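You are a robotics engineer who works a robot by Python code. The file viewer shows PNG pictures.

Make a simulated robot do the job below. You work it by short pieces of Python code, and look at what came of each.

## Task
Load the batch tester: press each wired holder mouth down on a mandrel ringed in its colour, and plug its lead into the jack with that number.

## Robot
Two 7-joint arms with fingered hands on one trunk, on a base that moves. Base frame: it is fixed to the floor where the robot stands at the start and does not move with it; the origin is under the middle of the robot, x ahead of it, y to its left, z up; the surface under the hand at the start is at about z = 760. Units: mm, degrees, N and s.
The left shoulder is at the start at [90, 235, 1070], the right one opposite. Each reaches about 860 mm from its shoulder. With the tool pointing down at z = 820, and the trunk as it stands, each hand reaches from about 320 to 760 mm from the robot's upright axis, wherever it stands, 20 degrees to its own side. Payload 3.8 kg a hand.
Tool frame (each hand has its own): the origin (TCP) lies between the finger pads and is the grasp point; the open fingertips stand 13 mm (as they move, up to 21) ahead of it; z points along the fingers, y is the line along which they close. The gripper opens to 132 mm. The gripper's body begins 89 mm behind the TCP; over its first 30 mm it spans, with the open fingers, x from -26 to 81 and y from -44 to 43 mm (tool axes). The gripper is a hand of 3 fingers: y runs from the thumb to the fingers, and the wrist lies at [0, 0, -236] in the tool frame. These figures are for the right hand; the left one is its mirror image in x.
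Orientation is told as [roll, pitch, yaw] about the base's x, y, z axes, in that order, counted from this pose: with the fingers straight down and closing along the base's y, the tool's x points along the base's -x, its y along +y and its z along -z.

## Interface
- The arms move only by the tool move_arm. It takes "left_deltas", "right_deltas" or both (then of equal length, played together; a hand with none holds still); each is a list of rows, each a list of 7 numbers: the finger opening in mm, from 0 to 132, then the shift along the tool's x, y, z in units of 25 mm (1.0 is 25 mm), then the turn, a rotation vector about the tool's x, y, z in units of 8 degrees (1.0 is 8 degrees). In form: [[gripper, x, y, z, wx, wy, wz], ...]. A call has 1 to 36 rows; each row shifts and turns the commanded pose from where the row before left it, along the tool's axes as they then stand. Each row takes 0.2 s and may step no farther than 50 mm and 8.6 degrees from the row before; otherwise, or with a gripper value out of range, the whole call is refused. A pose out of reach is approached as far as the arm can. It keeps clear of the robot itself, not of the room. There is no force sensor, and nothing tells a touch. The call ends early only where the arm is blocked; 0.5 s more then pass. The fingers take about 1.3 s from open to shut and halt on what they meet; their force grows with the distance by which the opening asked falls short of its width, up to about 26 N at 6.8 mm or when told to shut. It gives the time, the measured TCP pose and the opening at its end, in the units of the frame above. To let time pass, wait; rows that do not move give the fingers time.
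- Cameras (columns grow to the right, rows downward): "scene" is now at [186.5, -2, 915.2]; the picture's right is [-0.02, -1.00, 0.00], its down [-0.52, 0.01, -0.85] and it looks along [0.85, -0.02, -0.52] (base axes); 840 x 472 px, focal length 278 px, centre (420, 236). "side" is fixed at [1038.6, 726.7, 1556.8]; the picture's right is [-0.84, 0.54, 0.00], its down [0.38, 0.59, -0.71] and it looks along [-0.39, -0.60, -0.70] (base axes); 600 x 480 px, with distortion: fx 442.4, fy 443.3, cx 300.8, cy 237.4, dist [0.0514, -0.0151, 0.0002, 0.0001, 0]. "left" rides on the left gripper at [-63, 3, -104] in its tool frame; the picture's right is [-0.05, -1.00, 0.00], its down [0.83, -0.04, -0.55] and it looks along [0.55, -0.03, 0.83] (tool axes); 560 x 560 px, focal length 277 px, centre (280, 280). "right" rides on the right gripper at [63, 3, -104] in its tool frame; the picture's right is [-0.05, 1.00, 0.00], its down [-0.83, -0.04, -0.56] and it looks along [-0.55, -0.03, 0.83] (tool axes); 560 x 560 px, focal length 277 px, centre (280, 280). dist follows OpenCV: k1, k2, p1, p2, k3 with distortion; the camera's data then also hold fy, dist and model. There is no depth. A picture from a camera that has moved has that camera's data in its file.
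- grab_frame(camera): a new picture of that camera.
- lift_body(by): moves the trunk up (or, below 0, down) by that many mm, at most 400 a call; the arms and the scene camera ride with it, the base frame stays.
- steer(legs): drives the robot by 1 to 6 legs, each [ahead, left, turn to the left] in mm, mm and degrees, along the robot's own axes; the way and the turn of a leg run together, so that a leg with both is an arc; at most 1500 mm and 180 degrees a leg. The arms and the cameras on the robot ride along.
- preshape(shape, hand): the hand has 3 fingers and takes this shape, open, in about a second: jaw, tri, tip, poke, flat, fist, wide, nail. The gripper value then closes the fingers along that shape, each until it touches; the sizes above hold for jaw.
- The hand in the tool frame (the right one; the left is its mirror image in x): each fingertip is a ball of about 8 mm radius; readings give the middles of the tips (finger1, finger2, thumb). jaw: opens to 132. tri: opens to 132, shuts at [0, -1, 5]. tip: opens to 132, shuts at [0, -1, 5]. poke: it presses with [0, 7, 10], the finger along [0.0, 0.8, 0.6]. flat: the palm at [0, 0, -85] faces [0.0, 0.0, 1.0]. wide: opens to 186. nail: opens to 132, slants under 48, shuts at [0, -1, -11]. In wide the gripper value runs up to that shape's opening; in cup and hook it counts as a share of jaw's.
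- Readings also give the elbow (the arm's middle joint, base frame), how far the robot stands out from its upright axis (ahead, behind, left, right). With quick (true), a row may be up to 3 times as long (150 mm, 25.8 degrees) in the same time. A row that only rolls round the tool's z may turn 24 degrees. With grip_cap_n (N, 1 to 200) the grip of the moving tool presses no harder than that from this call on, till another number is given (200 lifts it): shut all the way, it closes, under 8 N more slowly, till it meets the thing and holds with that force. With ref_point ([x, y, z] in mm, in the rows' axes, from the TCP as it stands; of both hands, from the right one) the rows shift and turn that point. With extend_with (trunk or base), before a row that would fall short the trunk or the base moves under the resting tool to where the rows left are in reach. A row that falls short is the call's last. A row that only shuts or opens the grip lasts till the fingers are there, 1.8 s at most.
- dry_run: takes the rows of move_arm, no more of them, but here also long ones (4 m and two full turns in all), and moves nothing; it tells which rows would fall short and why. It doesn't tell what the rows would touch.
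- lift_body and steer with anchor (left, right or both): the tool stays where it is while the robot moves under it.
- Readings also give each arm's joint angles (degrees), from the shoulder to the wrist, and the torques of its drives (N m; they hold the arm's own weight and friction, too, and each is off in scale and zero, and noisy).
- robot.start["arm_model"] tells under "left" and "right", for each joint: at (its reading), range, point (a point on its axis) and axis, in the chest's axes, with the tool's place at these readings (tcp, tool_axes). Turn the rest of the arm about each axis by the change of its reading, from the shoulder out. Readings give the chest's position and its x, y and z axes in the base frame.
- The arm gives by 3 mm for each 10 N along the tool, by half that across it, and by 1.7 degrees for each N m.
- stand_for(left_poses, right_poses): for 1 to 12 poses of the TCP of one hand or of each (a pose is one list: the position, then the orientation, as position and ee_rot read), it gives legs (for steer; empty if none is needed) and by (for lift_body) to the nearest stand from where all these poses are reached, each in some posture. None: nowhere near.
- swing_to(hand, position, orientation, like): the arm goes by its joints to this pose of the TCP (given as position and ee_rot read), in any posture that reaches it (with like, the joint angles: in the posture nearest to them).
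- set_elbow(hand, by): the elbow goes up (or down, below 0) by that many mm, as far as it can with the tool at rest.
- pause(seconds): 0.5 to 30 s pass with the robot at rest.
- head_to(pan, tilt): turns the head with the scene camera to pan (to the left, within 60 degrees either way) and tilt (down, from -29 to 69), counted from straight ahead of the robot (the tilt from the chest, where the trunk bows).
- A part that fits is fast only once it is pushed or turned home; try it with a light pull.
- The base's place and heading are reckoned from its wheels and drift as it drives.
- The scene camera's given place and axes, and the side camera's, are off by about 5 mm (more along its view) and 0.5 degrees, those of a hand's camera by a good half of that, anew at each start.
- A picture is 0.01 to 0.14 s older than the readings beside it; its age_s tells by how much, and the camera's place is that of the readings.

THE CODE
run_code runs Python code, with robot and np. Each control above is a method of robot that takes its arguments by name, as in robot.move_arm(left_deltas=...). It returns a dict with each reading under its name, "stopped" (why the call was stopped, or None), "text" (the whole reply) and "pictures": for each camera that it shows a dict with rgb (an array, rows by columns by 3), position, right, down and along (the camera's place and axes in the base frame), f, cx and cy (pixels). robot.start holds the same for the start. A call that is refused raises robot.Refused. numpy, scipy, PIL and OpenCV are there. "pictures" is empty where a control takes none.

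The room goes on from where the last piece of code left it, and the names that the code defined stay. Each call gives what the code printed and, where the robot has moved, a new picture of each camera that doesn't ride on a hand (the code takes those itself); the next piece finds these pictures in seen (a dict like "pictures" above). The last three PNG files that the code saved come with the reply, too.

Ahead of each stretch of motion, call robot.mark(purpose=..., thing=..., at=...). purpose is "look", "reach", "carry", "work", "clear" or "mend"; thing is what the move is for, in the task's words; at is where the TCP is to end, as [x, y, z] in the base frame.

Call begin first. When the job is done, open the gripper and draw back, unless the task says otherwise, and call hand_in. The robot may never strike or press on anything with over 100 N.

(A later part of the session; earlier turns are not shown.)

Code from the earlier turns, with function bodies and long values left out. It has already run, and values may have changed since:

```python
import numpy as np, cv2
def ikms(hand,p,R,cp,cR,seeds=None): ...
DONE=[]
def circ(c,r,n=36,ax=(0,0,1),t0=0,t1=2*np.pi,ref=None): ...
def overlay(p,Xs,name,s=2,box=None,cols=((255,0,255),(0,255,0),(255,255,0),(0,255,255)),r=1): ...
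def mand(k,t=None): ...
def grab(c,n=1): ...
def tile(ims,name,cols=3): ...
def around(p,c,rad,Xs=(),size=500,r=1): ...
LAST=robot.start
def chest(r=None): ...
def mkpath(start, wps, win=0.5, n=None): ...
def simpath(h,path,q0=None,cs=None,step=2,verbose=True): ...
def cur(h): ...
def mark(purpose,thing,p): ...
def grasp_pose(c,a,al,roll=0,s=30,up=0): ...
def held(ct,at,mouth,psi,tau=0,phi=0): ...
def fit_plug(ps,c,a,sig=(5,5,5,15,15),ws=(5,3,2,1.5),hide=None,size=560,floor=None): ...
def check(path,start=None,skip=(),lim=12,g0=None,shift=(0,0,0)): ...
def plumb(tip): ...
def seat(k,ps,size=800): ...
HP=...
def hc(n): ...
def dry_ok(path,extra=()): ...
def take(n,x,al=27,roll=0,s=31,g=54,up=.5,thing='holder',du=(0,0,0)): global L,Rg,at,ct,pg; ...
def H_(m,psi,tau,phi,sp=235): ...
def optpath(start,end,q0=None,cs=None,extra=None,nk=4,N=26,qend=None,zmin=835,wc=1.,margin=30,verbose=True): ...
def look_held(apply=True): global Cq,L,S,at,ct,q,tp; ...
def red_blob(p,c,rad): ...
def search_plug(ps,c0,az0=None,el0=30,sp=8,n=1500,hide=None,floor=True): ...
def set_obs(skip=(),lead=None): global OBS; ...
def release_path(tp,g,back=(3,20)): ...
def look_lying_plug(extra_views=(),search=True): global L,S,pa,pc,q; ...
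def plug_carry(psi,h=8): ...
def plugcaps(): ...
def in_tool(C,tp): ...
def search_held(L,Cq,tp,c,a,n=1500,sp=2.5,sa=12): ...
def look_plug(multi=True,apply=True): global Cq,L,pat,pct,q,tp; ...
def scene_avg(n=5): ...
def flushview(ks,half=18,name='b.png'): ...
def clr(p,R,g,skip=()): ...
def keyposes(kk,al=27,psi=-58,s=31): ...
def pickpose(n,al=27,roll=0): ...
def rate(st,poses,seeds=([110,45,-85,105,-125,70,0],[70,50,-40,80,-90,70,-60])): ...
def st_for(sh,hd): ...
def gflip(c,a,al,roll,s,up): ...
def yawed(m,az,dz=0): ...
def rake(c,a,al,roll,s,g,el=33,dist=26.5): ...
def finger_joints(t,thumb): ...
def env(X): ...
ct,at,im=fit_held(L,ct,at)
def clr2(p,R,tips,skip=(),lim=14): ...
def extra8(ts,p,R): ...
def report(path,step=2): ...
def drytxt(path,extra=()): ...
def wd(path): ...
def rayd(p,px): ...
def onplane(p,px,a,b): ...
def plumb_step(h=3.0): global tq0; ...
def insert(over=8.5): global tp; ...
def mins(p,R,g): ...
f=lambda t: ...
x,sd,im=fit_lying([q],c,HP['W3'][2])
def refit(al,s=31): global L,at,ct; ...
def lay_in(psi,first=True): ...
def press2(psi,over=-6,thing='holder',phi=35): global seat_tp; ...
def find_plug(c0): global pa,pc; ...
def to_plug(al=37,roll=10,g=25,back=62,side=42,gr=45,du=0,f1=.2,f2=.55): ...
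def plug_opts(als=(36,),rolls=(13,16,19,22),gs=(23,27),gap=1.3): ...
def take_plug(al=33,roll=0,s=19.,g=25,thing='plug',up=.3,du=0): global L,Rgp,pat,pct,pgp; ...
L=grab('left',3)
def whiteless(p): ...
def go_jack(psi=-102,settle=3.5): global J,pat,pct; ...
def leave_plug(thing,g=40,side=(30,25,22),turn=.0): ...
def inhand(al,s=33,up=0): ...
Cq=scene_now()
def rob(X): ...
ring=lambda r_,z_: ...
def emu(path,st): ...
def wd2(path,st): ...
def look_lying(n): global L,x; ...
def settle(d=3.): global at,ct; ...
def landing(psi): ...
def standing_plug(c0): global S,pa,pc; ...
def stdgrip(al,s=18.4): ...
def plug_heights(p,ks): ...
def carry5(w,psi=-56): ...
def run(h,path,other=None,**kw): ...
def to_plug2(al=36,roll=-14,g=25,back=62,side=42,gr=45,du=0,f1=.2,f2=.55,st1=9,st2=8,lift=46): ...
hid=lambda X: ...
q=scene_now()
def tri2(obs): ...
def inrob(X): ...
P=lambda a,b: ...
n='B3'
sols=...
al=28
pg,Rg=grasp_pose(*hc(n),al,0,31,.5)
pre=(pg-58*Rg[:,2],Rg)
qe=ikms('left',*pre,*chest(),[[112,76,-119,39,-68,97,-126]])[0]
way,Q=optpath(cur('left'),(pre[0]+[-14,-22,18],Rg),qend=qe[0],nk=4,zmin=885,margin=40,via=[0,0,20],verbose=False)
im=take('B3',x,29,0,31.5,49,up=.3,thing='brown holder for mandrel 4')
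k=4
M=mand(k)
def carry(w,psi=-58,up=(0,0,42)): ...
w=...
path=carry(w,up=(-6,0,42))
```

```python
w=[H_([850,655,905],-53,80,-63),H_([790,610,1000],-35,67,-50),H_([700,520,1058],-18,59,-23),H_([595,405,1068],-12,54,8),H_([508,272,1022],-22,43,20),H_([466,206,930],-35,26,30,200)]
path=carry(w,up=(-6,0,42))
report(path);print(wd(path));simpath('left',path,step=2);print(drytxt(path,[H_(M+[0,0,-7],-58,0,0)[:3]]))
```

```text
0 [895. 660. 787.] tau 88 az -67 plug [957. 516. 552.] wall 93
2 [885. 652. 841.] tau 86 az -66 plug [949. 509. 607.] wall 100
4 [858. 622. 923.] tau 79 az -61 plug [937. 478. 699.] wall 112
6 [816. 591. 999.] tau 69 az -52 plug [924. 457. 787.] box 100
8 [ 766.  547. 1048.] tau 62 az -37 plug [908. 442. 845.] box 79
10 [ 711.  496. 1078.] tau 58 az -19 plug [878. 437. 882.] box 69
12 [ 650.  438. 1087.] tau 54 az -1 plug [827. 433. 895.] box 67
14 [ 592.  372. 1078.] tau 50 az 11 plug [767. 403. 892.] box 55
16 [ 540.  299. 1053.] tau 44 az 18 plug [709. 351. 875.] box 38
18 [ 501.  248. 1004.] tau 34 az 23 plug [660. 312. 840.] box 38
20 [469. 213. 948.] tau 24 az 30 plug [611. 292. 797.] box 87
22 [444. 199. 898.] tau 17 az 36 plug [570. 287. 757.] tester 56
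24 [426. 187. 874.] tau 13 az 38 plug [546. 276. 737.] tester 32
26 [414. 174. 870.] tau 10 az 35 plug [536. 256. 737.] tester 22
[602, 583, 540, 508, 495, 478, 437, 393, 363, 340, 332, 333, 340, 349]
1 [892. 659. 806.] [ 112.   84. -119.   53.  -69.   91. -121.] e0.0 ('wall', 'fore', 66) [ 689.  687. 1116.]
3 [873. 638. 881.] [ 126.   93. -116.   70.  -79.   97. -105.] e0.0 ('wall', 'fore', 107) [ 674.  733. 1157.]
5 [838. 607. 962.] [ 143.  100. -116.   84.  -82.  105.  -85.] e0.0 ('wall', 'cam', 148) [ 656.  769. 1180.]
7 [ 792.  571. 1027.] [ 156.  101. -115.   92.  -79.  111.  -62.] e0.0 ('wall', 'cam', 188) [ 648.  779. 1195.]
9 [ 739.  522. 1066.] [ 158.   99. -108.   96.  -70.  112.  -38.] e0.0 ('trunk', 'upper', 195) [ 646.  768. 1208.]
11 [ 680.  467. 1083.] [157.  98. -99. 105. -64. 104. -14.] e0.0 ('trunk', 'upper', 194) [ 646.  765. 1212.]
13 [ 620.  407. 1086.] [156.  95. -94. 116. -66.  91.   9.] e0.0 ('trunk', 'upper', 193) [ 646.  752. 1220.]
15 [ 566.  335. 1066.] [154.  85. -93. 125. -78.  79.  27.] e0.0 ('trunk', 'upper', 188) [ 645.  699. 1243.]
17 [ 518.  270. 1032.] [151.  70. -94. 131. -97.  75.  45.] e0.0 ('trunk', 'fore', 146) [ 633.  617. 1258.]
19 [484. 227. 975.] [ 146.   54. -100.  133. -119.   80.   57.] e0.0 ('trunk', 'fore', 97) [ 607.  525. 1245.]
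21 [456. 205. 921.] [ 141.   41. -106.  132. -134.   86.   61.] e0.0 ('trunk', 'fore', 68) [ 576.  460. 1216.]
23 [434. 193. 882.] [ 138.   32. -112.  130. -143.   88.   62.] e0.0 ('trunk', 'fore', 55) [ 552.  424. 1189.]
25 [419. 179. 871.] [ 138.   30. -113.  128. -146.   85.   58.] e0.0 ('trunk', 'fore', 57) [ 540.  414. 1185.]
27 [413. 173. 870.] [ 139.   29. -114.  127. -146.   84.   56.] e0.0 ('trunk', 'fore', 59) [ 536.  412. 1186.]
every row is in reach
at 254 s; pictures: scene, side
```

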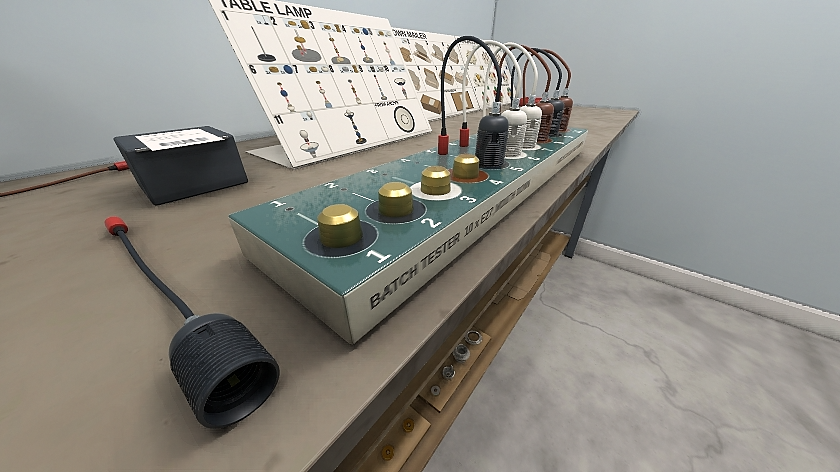

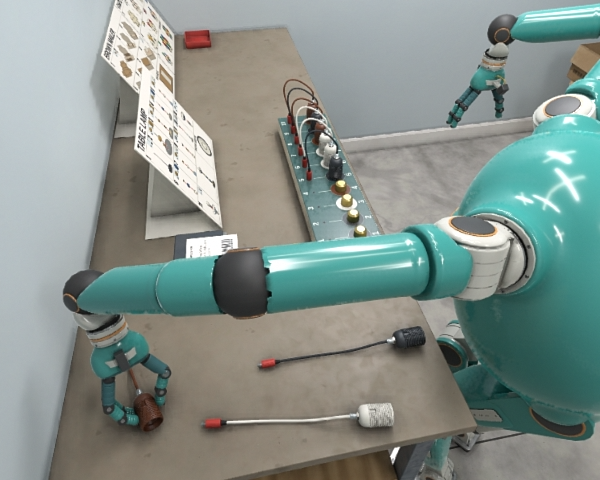

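```python
w=[H_([848,650,900],-56,75,-63),H_([785,600,982],-42,58,-50),H_([695,510,1032],-26,48,-23),H_([592,400,1048],-18,46,8),H_([508,272,1012],-25,39,20),H_([466,206,928],-36,25,30,200)]
path=carry(w,up=(-6,0,42))
report(path);print(wd(path));simpath('left',path,step=2);print(drytxt(path,[H_(M+[0,0,-7],-58,0,0)[:3]]))
```

```text
0 [895. 660. 787.] tau 88 az -67 plug [957. 516. 551.] wall 93
2 [885. 652. 838.] tau 85 az -66 plug [950. 508. 605.] wall 100
4 [858. 620. 914.] tau 74 az -62 plug [938. 472. 696.] wall 112
6 [816. 589. 980.] tau 62 az -53 plug [922. 448. 777.] box 94
8 [ 766.  546. 1025.] tau 53 az -39 plug [903. 434. 835.] box 70
10 [ 709.  494. 1056.] tau 48 az -21 plug [874. 430. 873.] box 57
12 [ 644.  433. 1069.] tau 46 az -2 plug [822. 428. 888.] box 58
14 [ 586.  366. 1063.] tau 44 az 11 plug [760. 399. 886.] box 49
16 [ 535.  295. 1042.] tau 39 az 18 plug [704. 348. 870.] box 33
18 [498. 245. 995.] tau 31 az 24 plug [653. 310. 836.] box 45
20 [467. 211. 943.] tau 23 az 31 plug [606. 291. 794.] box 92
22 [442. 198. 895.] tau 16 az 37 plug [568. 287. 755.] tester 54
24 [426. 186. 874.] tau 13 az 38 plug [546. 276. 737.] tester 32
26 [414. 174. 870.] tau 10 az 35 plug [536. 256. 737.] tester 22
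[602, 583, 535, 491, 457, 426, 389, 359, 345, 332, 331, 333, 341, 349]
1 [892. 659. 806.] [ 112.   84. -119.   53.  -69.   91. -121.] e0.0 ('wall', 'fore', 65) [ 689.  687. 1115.]
3 [873. 637. 876.] [ 125.   95. -115.   70.  -77.   95. -107.] e0.0 ('wall', 'fore', 105) [ 673.  741. 1156.]
5 [838. 605. 948.] [ 136.  105. -107.   87.  -81.  100.  -88.] e0.0 ('wall', 'cam', 150) [ 652.  792. 1168.]
7 [ 792.  570. 1006.] [ 144.  110. -101.   99.  -80.  103.  -66.] e0.0 ('wall', 'cam', 196) [ 639.  816. 1168.]
9 [ 738.  521. 1043.] [149. 108. -97. 108. -75. 102. -41.] e0.0 ('trunk', 'upper', 196) [ 639.  811. 1177.]
11 [ 677.  464. 1063.] [153. 105. -94. 117. -72.  96. -15.] e0.0 ('trunk', 'upper', 196) [ 642.  795. 1191.]
13 [ 613.  401. 1070.] [154.  97. -92. 126. -74.  86.  11.] e0.0 ('trunk', 'upper', 194) [ 646.  761. 1213.]
15 [ 560.  330. 1053.] [153.  84. -92. 131. -85.  78.  30.] e0.0 ('trunk', 'fore', 181) [ 647.  692. 1241.]
17 [ 515.  267. 1022.] [ 149.   69.  -94.  133. -102.   76.   46.] e0.0 ('trunk', 'fore', 132) [ 633.  604. 1253.]
19 [482. 224. 969.] [ 144.   52.  -99.  134. -122.   82.   57.] e0.0 ('trunk', 'fore', 91) [ 607.  516. 1237.]
21 [454. 204. 917.] [ 140.   40. -106.  132. -135.   87.   60.] e0.0 ('trunk', 'fore', 66) [ 578.  456. 1207.]
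23 [433. 193. 881.] [ 137.   33. -111.  130. -144.   89.   60.] e0.0 ('trunk', 'fore', 55) [ 556.  424. 1182.]
25 [419. 179. 871.] [ 137.   30. -112.  128. -146.   86.   57.] e0.0 ('trunk', 'fore', 57) [ 545.  415. 1179.]
27 [413. 173. 870.] [ 137.   29. -112.  127. -146.   85.   55.] e0.0 ('trunk', 'fore', 59) [ 541.  412. 1180.]
every row is in reach
at 254 s; pictures: scene, side
```

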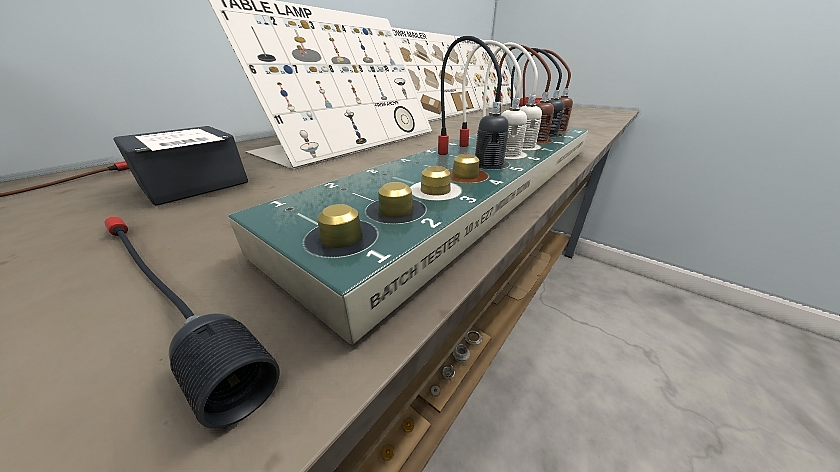

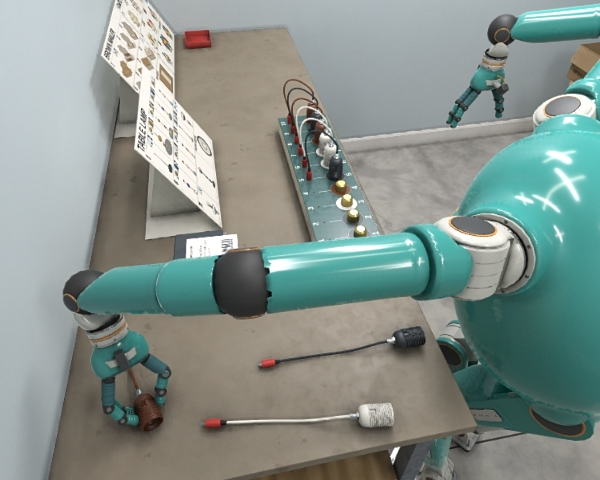

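```python
mark('carry','brown holder to mandrel 4',held(ct,at,M+[0,0,1],-58)[0]);r=run('left',path);print(r['left_fingertips'])
look_held();tq0=np.array(LAST['left_joint torques'])
```

```text
t 260.1 stopped None | tcp [412.67 172.27 868.68] z [ 0.4  -0.76 -0.51] grip 32.3 q [138.0, 29.2, -112.4, 127.1, -145.8, 84.6, 55.0] elb [ 542.  411. 1180.]
   off cmd [-0.44 -0.7  -1.28] 0.26 deg
[[-12.4, 23.4, 5.3], [11.6, 22.9, 4.7], [-0.3, -23.4, 3.0]]
held change [-0.9  -0.05 -0.11  0.36 -0.11] sd [0.46 0.07 0.51 0.29 0.14] -> [25.81  0.16 20.48] [-0.85  0.   -0.52] alpha 31.7 mid [0.28 0.29 4.74]
locate n 182 true-cmd [ 1.02  1.07 -0.33 -0.04 -0.05  0.02] pic-cmd [-0.52 -0.96  1.31] sd [0.36 0.33 0.17]
mouth-M [ 5.39  5.6  28.01] axis [0.14 0.11 0.98]
at 260 s; pictures: scene, side, a.png, b.png
```

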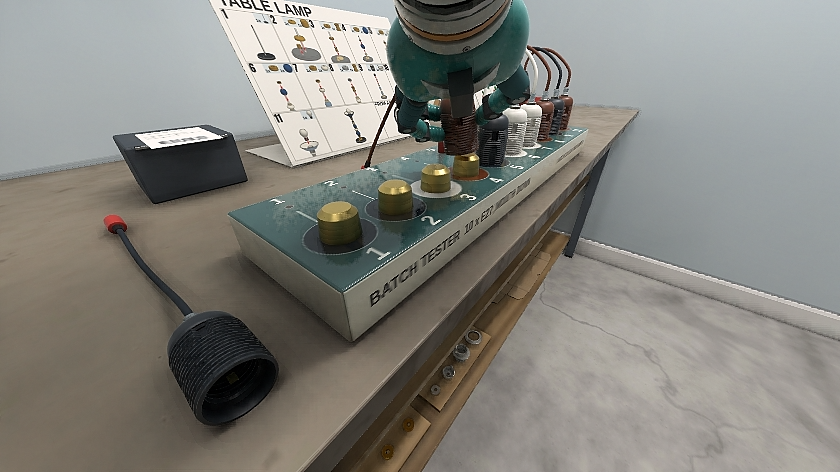

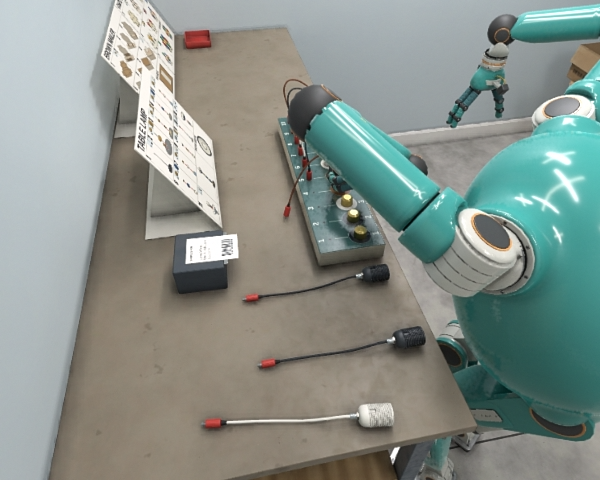

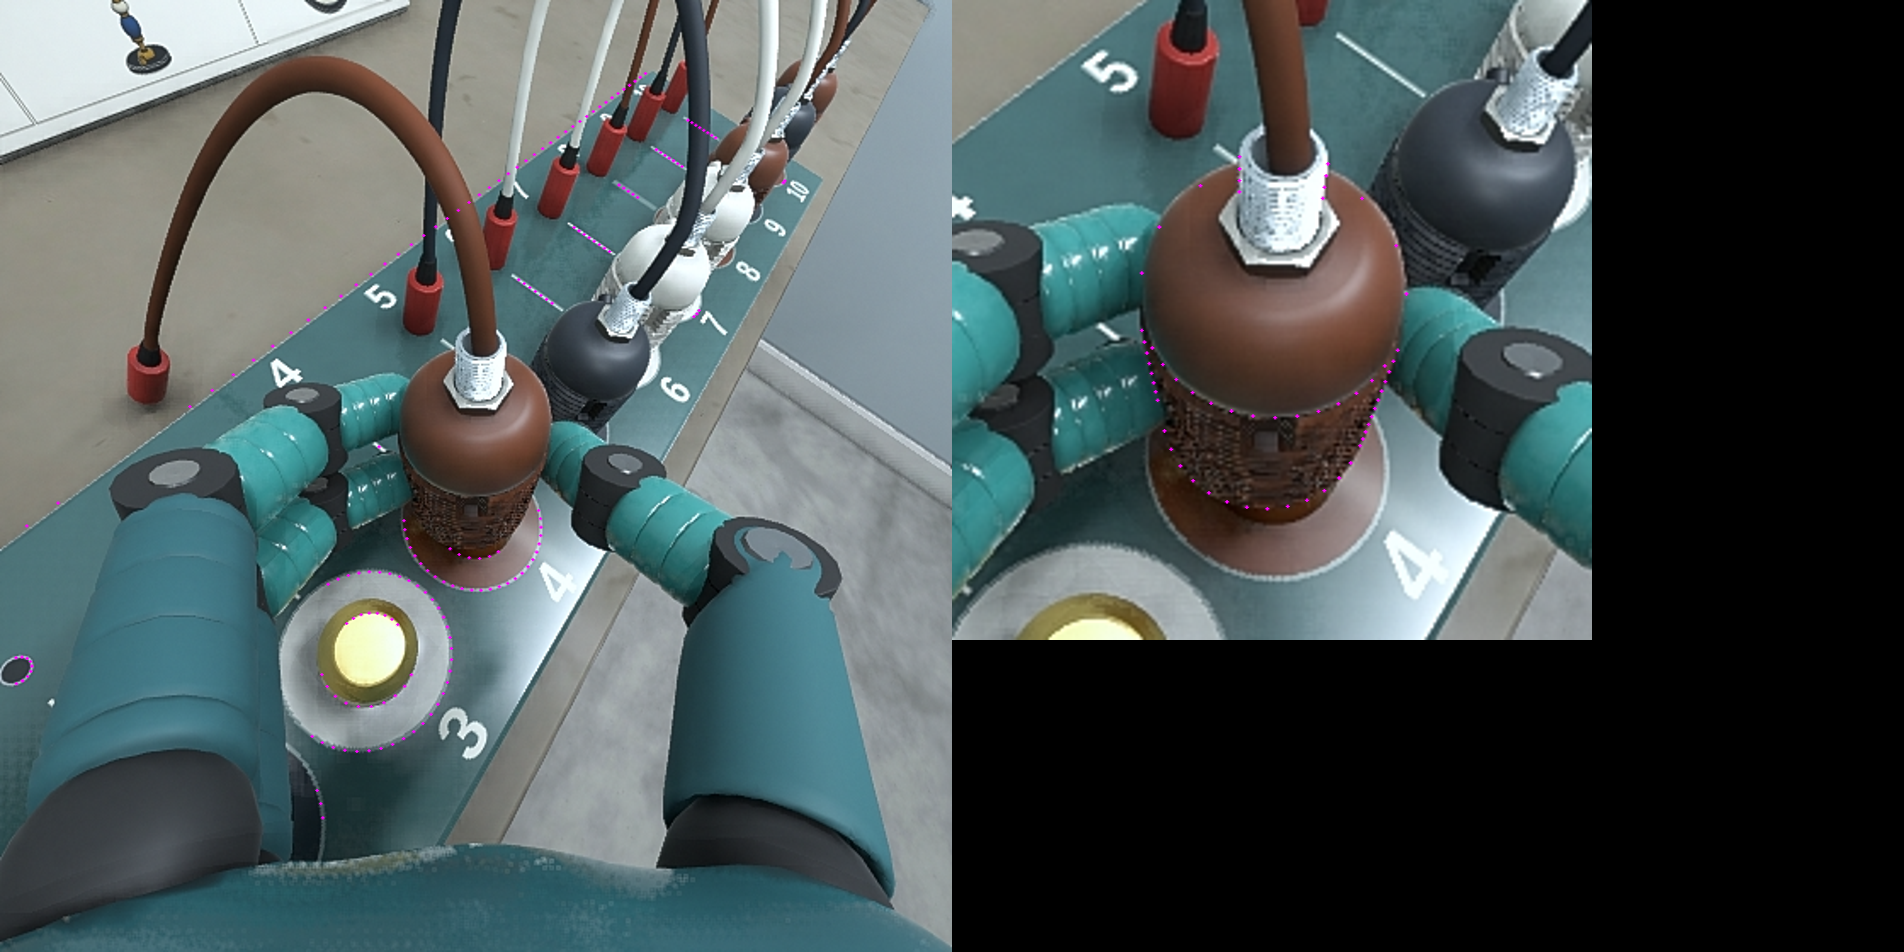

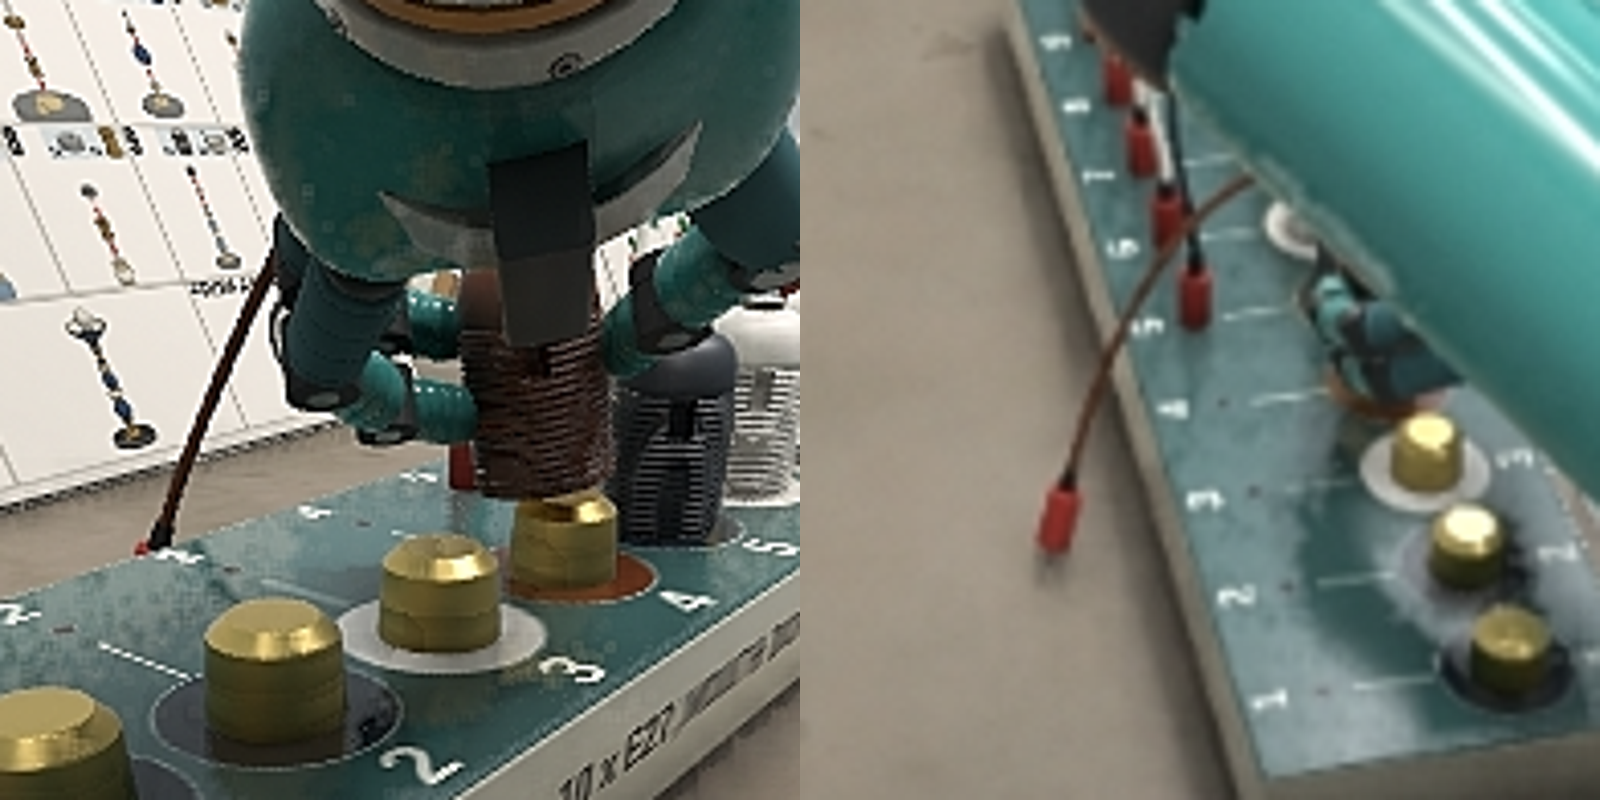

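```python
press2(-58,-8.5,'brown holder onto mandrel 4')
q_seat=q;S=grab('side',4)
pc,pa=search_plug([q,S],np.array([558,185,778.]),-150,55,10,1500,floor=False);pc,pa,ims=fit_plug([q,S],pc,pa,ws=(2,1.5));tile(ims,'c.png');print(pc,pa,'boot',pc+35*pa-M)
```

```text
10 rows: every row is in reach
t 262.3 stopped None | tcp [403.01 163.9  842.38] z [ 0.46 -0.73 -0.51] grip 32.4 q [136.2, 21.2, -115.1, 120.3, -143.4, 85.6, 48.8] elb [ 506.  387. 1169.]
   off cmd [-1.28 -1.14  8.76] 0.98 deg
force [ 1.06  2.69 20.52] [[-12.4, 23.4, 5.3], [11.6, 22.9, 4.7], [-0.3, -23.4, 3.0]]
held change [-1.14  0.32 -0.5   0.45  0.31] sd [0.51 0.08 0.55 0.41 0.18] -> [24.55  0.64 20.19] [-0.85 -0.   -0.53] alpha 32.1 mid [-0.86  0.61  4.24]
locate n 167 true-cmd [ 0.21  0.09  1.05 -0.71 -0.05  0.24] pic-cmd [0.83 0.27 0.01] sd [0.27 0.34 0.3 ]
mouth-M [ 0.88 -0.39  3.32] axis [-0.01  0.02  1.  ]
seat 4 [0.41 0.33 3.1 ] [0.12 0.2  0.64]
[(np.float64(37.9), [556.0, 185.0, 780.0, -133.0, 57.0]), (np.float64(37.9), [556.0, 185.0, 780.0, -133.0, 57.0]), (np.float64(37.9), [556.0, 185.0, 780.0, -133.0, 57.0])]
plug mid [555.76 185.04 780.16] axis [-0.39 -0.38  0.84] az -136 el 57 tip [564.01 193.11 762.13] sd [0.42 0.17 0.44 0.98 1.02]
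[560.77 189.94 769.21] [-0.39 -0.38  0.84] boot [140.69  14.84 -10.71]
at 262 s; pictures: scene, side, a.png, b.png, c.png
```

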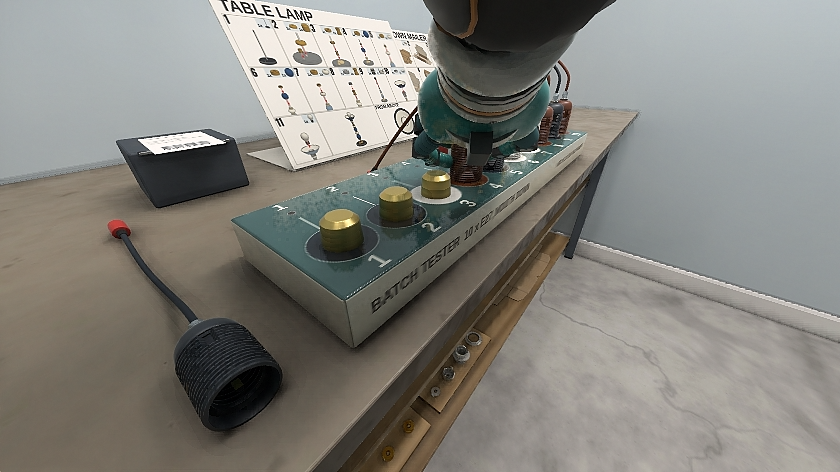

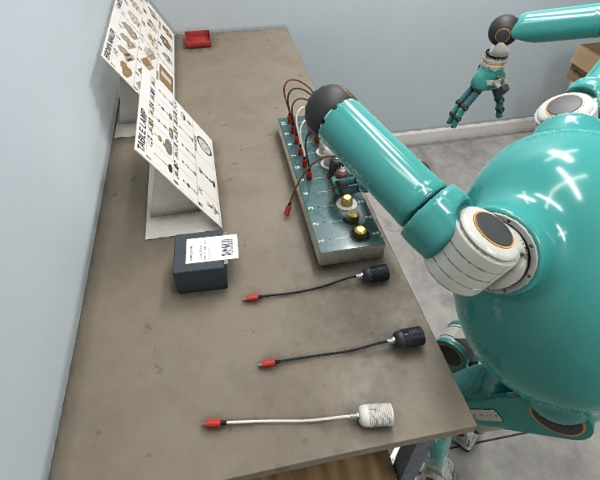

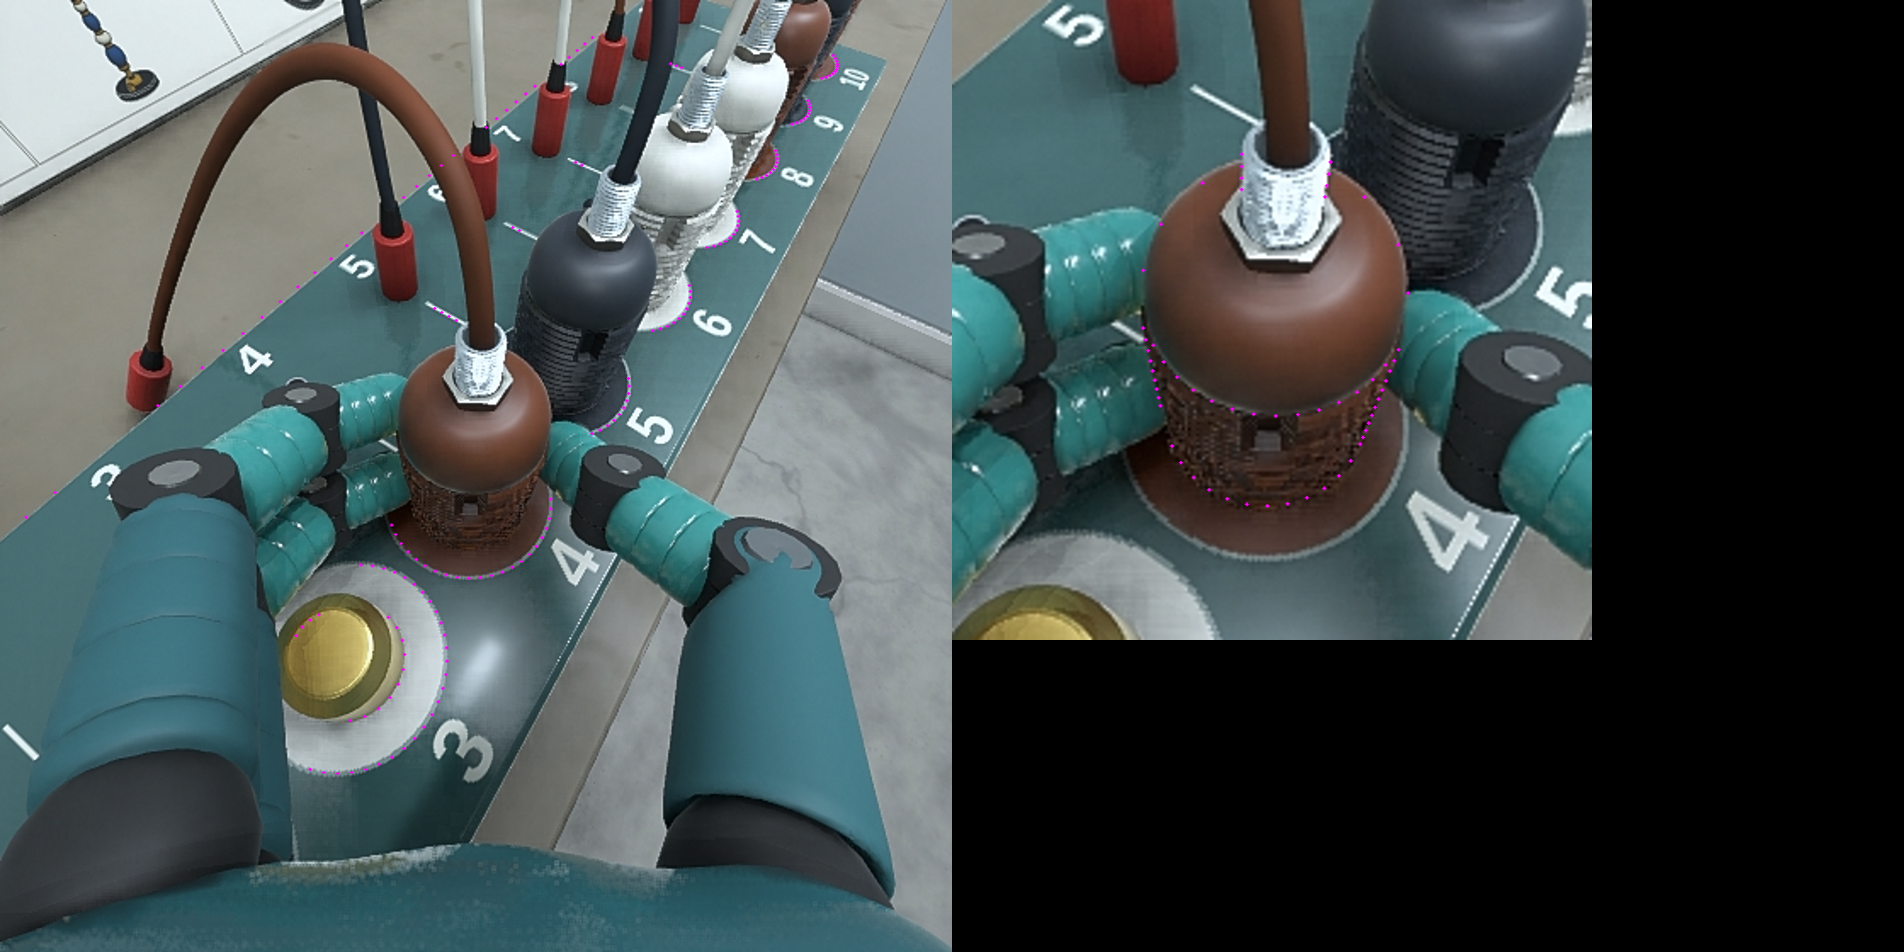

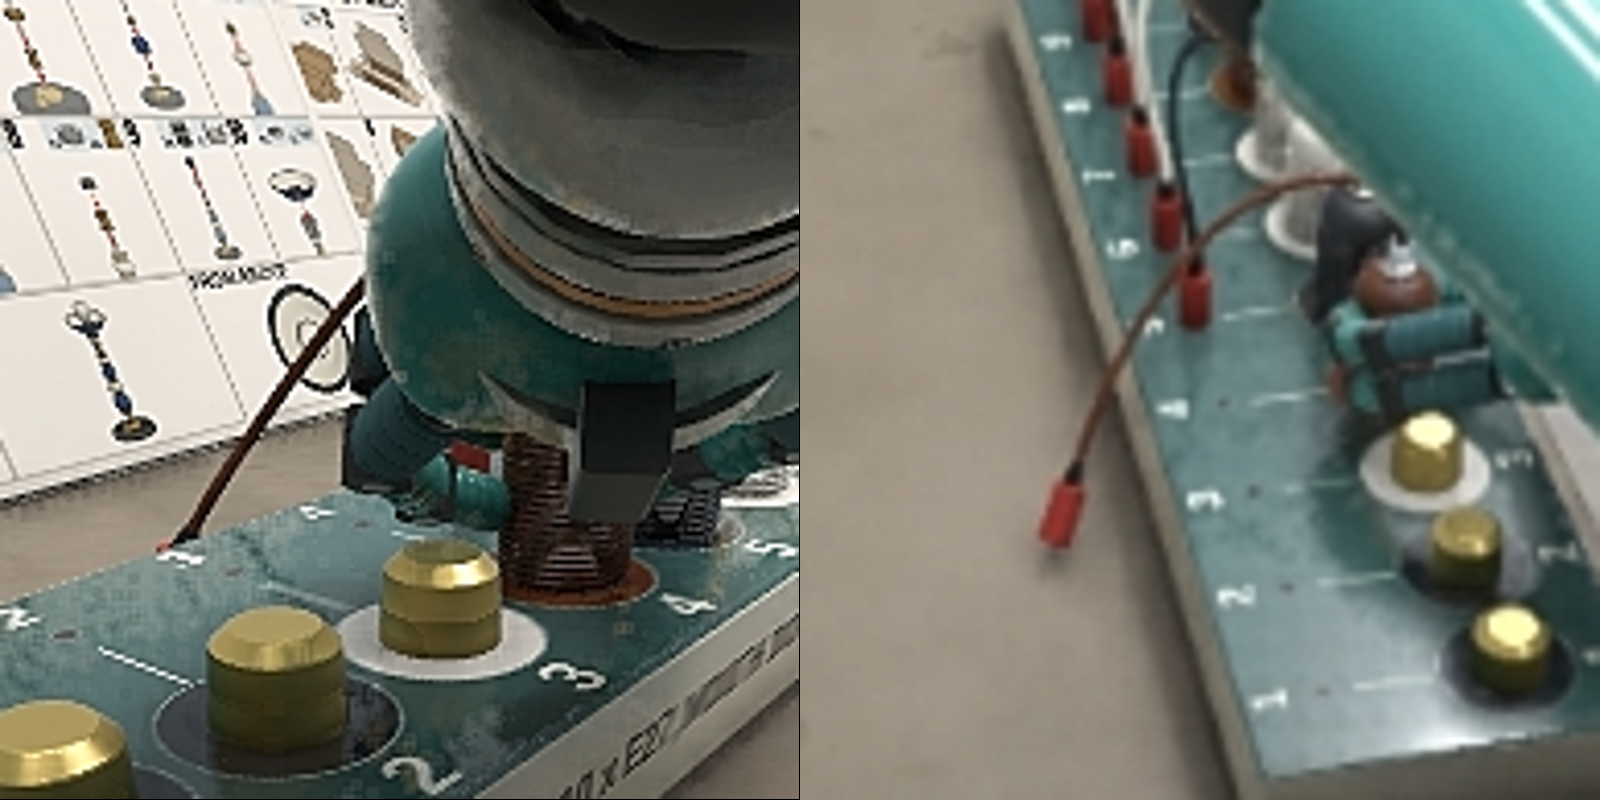

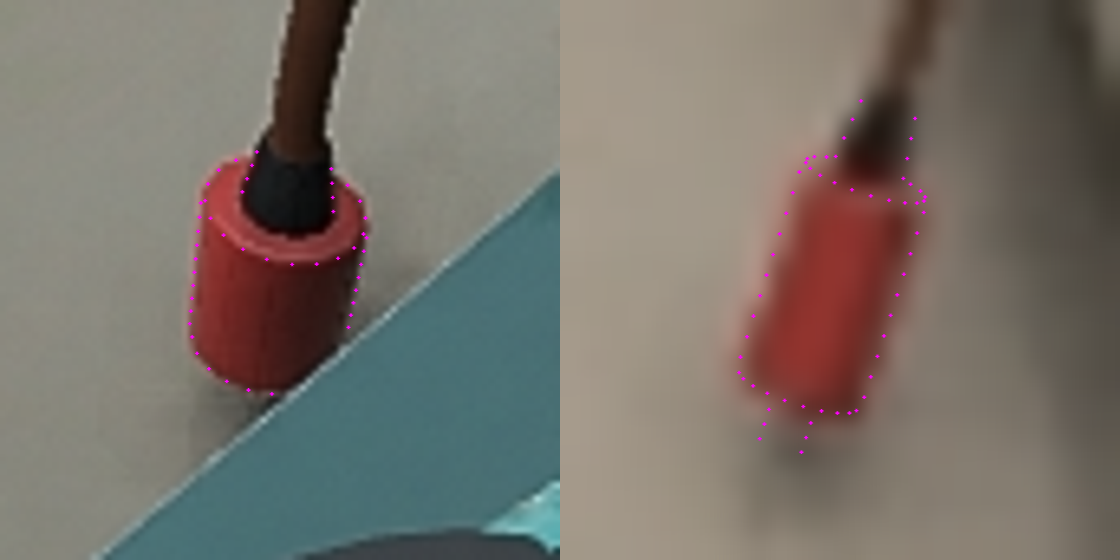

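```python
print(clr(seat_tp[0],seat_tp[1],32))
Sc=scene_avg()
ims=[around(Sc,M+[0,0,8],32,[circ(M,19.3,36)[0]],700)]+seat(4,[Cq],700)
tile([np.clip((i/255.)**.6*255,0,255).astype(np.uint8) for i in ims],'a.png')
DONE.append(4);set_obs(lead=(k,pc+34*pa));plug_opts((36,),(-20,-14,-8,0,6),(23,))
path1,whole,pgp,Rgp=to_plug2(36,-8,25,side=43,f1=.15,f2=.52,du=2,st1=4,st2=3)
print(wd(whole),np.round(Rgp[:,2],2));simpath('left',whole,step=2);print(drytxt(path1+whole,[(pgp,Rgp,25)]))
for p,R,g in whole[:8]: print(np.round(p),np.round(R[:,2],2),round(g),{k_:v[0] for k_,v in clr(p,R,g).items()})
```

```text
{'tester': (13.4, [12, 24, 5]), 'm3': (9.4, [21, 34, -21]), 'm4': (1.8, [12, 24, 5])}
seat 4 [0.07 0.02 1.33] [0.32 0.45 0.43]
36 -20 23 du 2.8 {'tester': -1.7, 'lead': 12.1}
36 -14 23 du 2.8 {'tester': 3.2, 'lead': 12.1}
36 -8 23 du 2.8 {'tester': 8.3, 'lead': 12.1}
36 0 23 du 2.8 {'table': 12.5, 'lead': 12.2}
36 6 23 du 2.8 {'table': 11.2, 'lead': 12.2}
hand clearance {'tester': (14.6, 0, [12, 31, 5]), 'm3': (10.7, 0, [21, 35, -19]), 'm4': (3.5, 2, [0, -31, 4])}
[376, 347, 324, 342, 380, 432, 481] [-0.18 -0.33 -0.93]
1 [402. 171. 859.] [ 139.   24. -114.  123. -140.   83.   45.] e0.0 ('trunk', 'fore', 61) [ 514.  400. 1189.]
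3 [413. 206. 889.] [ 146.   36. -114.  133. -136.   71.   33.] e0.0 ('trunk', 'fore', 62) [ 548.  451. 1241.]
5 [446. 215. 898.] [ 152.   49. -122.  133. -134.   49.   11.] e0.0 ('trunk', 'fore', 110) [ 582.  513. 1269.]
7 [484. 223. 898.] [ 156.   56. -132.  127. -119.   28.  -23.] e0.0 ('mand', 'hand', 132) [ 597.  557. 1283.]
9 [532. 234. 882.] [ 145.   67. -122.  117.  -83.   32.  -82.] e0.1 ('tester', 'hand', 137) [ 644.  593. 1232.]
11 [563. 222. 860.] [ 134.   65. -113.  103.  -68.   42. -112.] e0.0 ('tester', 'hand', 132) [ 656.  577. 1194.]
13 [567. 204. 847.] [ 131.   61. -111.   97.  -64.   44. -119.] e0.0 ('tester', 'hand', 124) [ 653.  555. 1180.]
every row is in reach
[404. 166. 847.] [ 0.45 -0.72 -0.53] 45 {'m3': 11.9, 'm4': 3.9}
[402. 171. 859.] [ 0.43 -0.71 -0.55] 45 {'m4': 3.8}
[405. 188. 876.] [ 0.39 -0.71 -0.59] 45 {'m4': 8.8}
[413. 206. 889.] [ 0.31 -0.69 -0.65] 31 {}
[429. 212. 895.] [ 0.24 -0.68 -0.69] 31 {}
[446. 215. 898.] [ 0.16 -0.66 -0.74] 31 {}
[463. 219. 901.] [ 0.08 -0.62 -0.78] 31 {}
[484. 223. 898.] [ 0.02 -0.58 -0.81] 25 {}
at 262 s; pictures: scene, side, a.png
```

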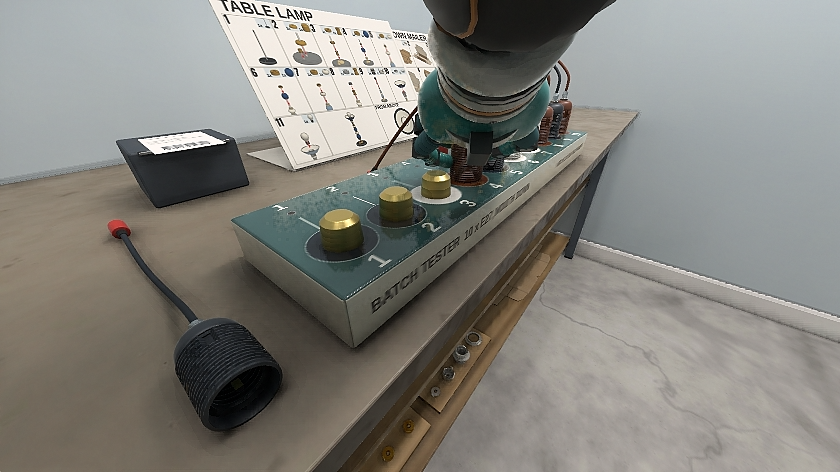

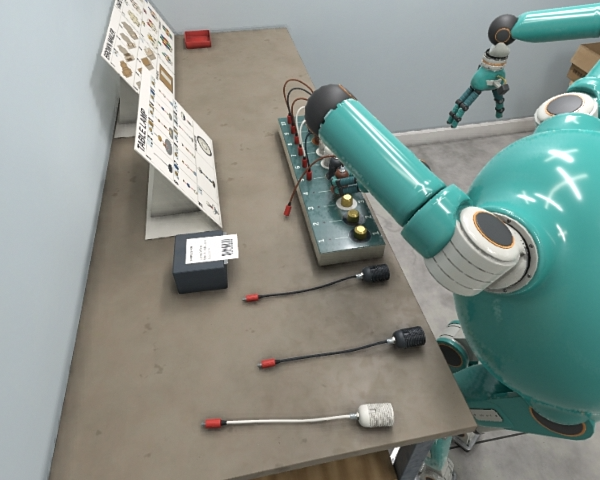

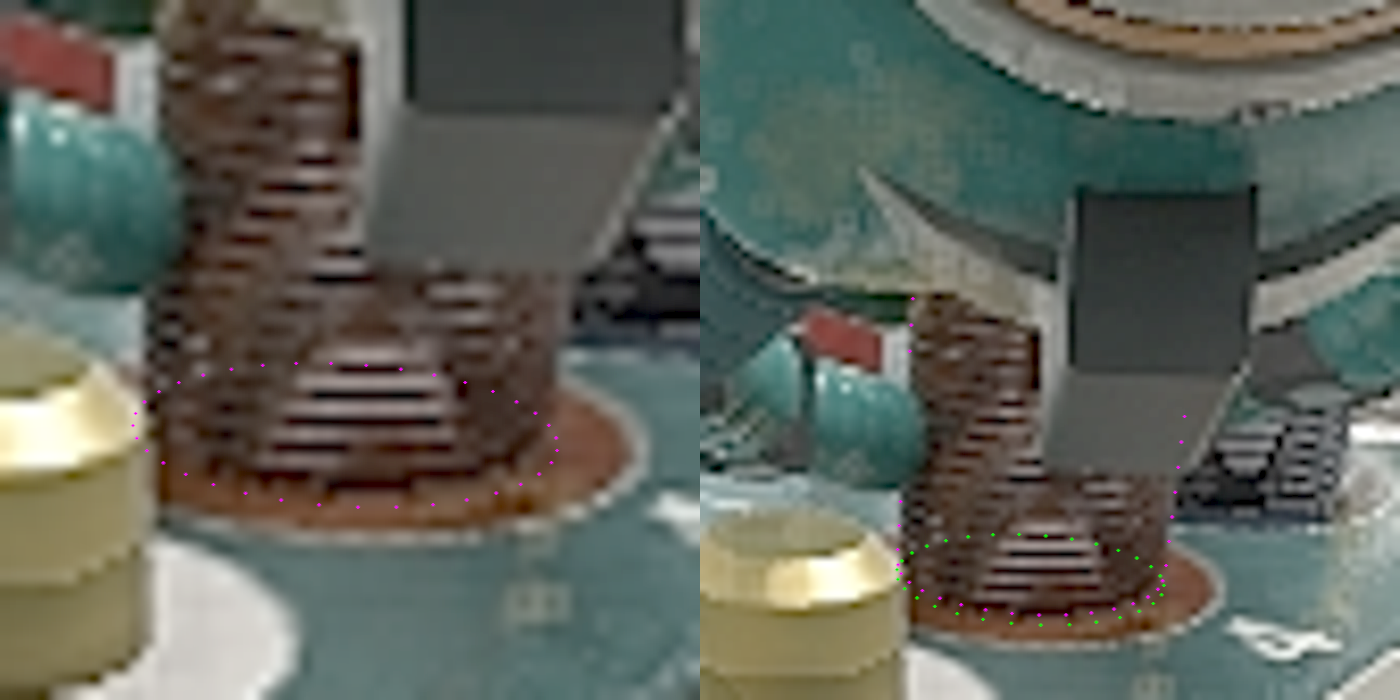

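```python
path1,whole,pgp,Rgp=to_plug2(36,-4,25,side=43,f1=.15,f2=.52,du=2,st1=7,st2=7)
print(wd(whole));dry_ok(path1+whole,[(pgp,Rgp,25)])
mark('clear','brown holder on mandrel 4',whole[3][0]);r=run('left',path1)
mark('reach','plug of holder 4',pgp);r=run('left',whole)
look_lying_plug([q_seat])
```

```text
hand clearance {'tester': (14.5, 0, [12, 31, 5]), 'm3': (10.7, 0, [21, 35, -19]), 'm4': (3.7, 2, [0, -31, 4])}
[376, 354, 333, 347, 379, 423, 477, 502]
18 rows: every row is in reach
t 263.8 stopped None | tcp [401.82 162.8  844.18] z [ 0.45 -0.72 -0.53] grip 45.0 q [136.6, 21.9, -114.6, 120.7, -142.6, 84.9, 48.2] elb [ 507.  388. 1170.]
   off cmd [-2.47 -2.24  0.02] 0.31 deg
t 267.2 stopped None | tcp [567.29 200.56 847.38] z [-0.22 -0.29 -0.93] grip 25.7 q [129.6, 60.8, -107.8, 93.3, -60.3, 49.0, -125.6] elb [ 656.  550. 1166.]
   off cmd [-2.5  -0.68  0.48] 0.26 deg
locate n 129 true-cmd [-0.05  0.49  0.78 -0.09  0.23 -0.02] pic-cmd [-0.71 -0.53  0.18] sd [0.36 0.41 0.32]
[(np.float64(55.7), [557.0, 185.0, 780.0, -135.0, 57.0]), (np.float64(55.7), [557.0, 185.0, 780.0, -134.0, 57.0]), (np.float64(55.7), [557.0, 185.0, 780.0, -134.0, 57.0])]
plug mid [556.9  184.73 779.15] axis [-0.38 -0.38  0.84] az -135 el 58 tip [564.96 192.92 761.1 ] sd [0.13 0.11 0.26 0.51 0.5 ]
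at 267 s; pictures: scene, side, a.png
```

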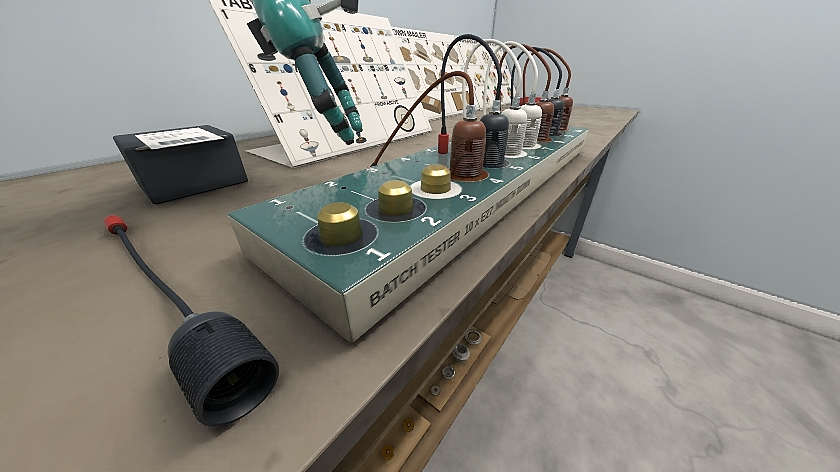

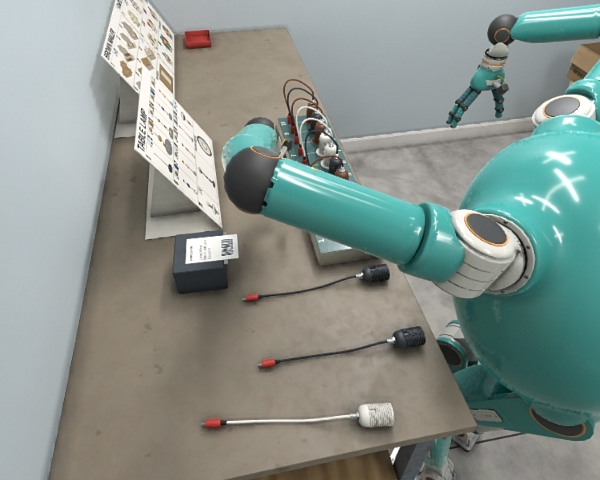

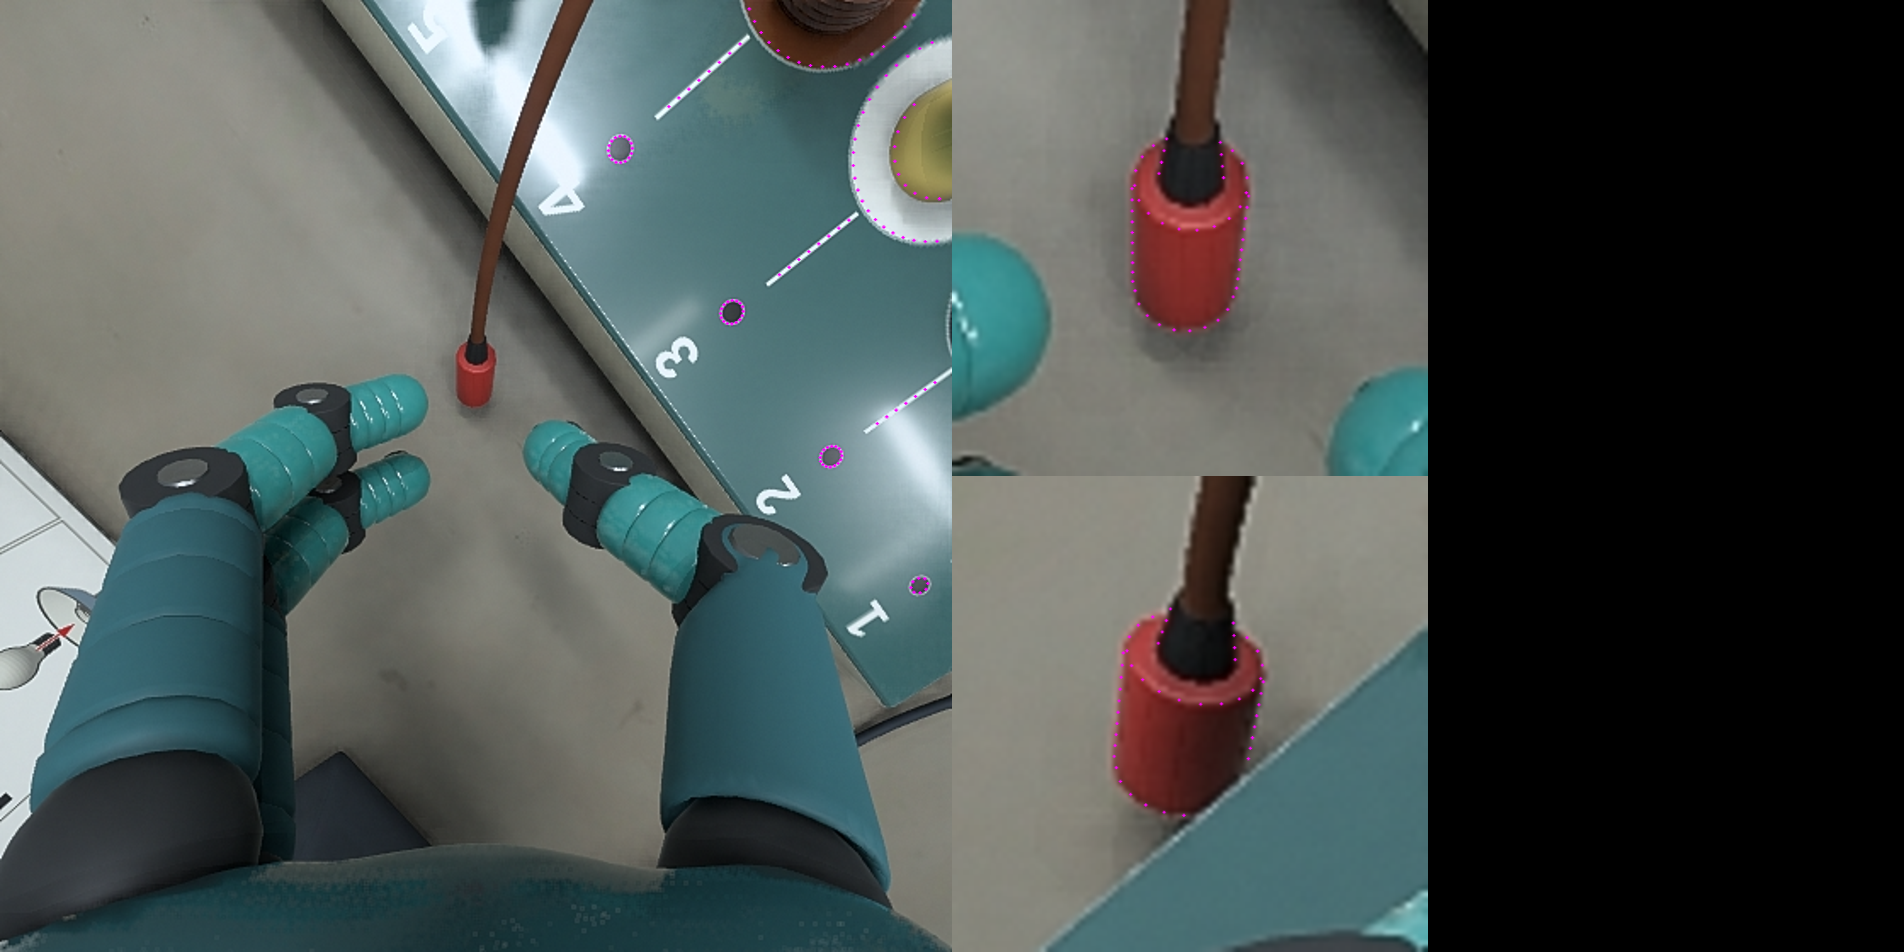

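```python
take_plug(34,-4,18.4,22,'plug of holder 4',up=.2,du=1.5)
```

```text
hand clearance {'lead': (10.1, 4, [-12, 19, 5]), 'table': (11.8, 5, [12, 19, 5]), 'tester': (11.6, 5, [0, -42, -33])}
8 rows: every row is in reach
t 269.7 stopped None | tcp [554.83 180.11 787.78] z [-0.23 -0.32 -0.92] grip 7.6 q [124.3, 55.4, -109.6, 90.2, -62.4, 40.9, -124.5] elb [ 650.  523. 1135.]
   off cmd [-2.28 -3.09 -0.48] 0.23 deg
[[-11.4, 11.2, 4.8], [11.8, 11.7, 5.1], [0.3, -12.6, 3.7]]
plug in hand [12.83  0.94 17.83] [-0.69  0.06 -0.72] alpha 46.1 s=18.7 at [-0.1   1.98  4.37] sd [0.88 0.27 1.11 2.48 1.42]
at 270 s; pictures: scene, side, a.png
```

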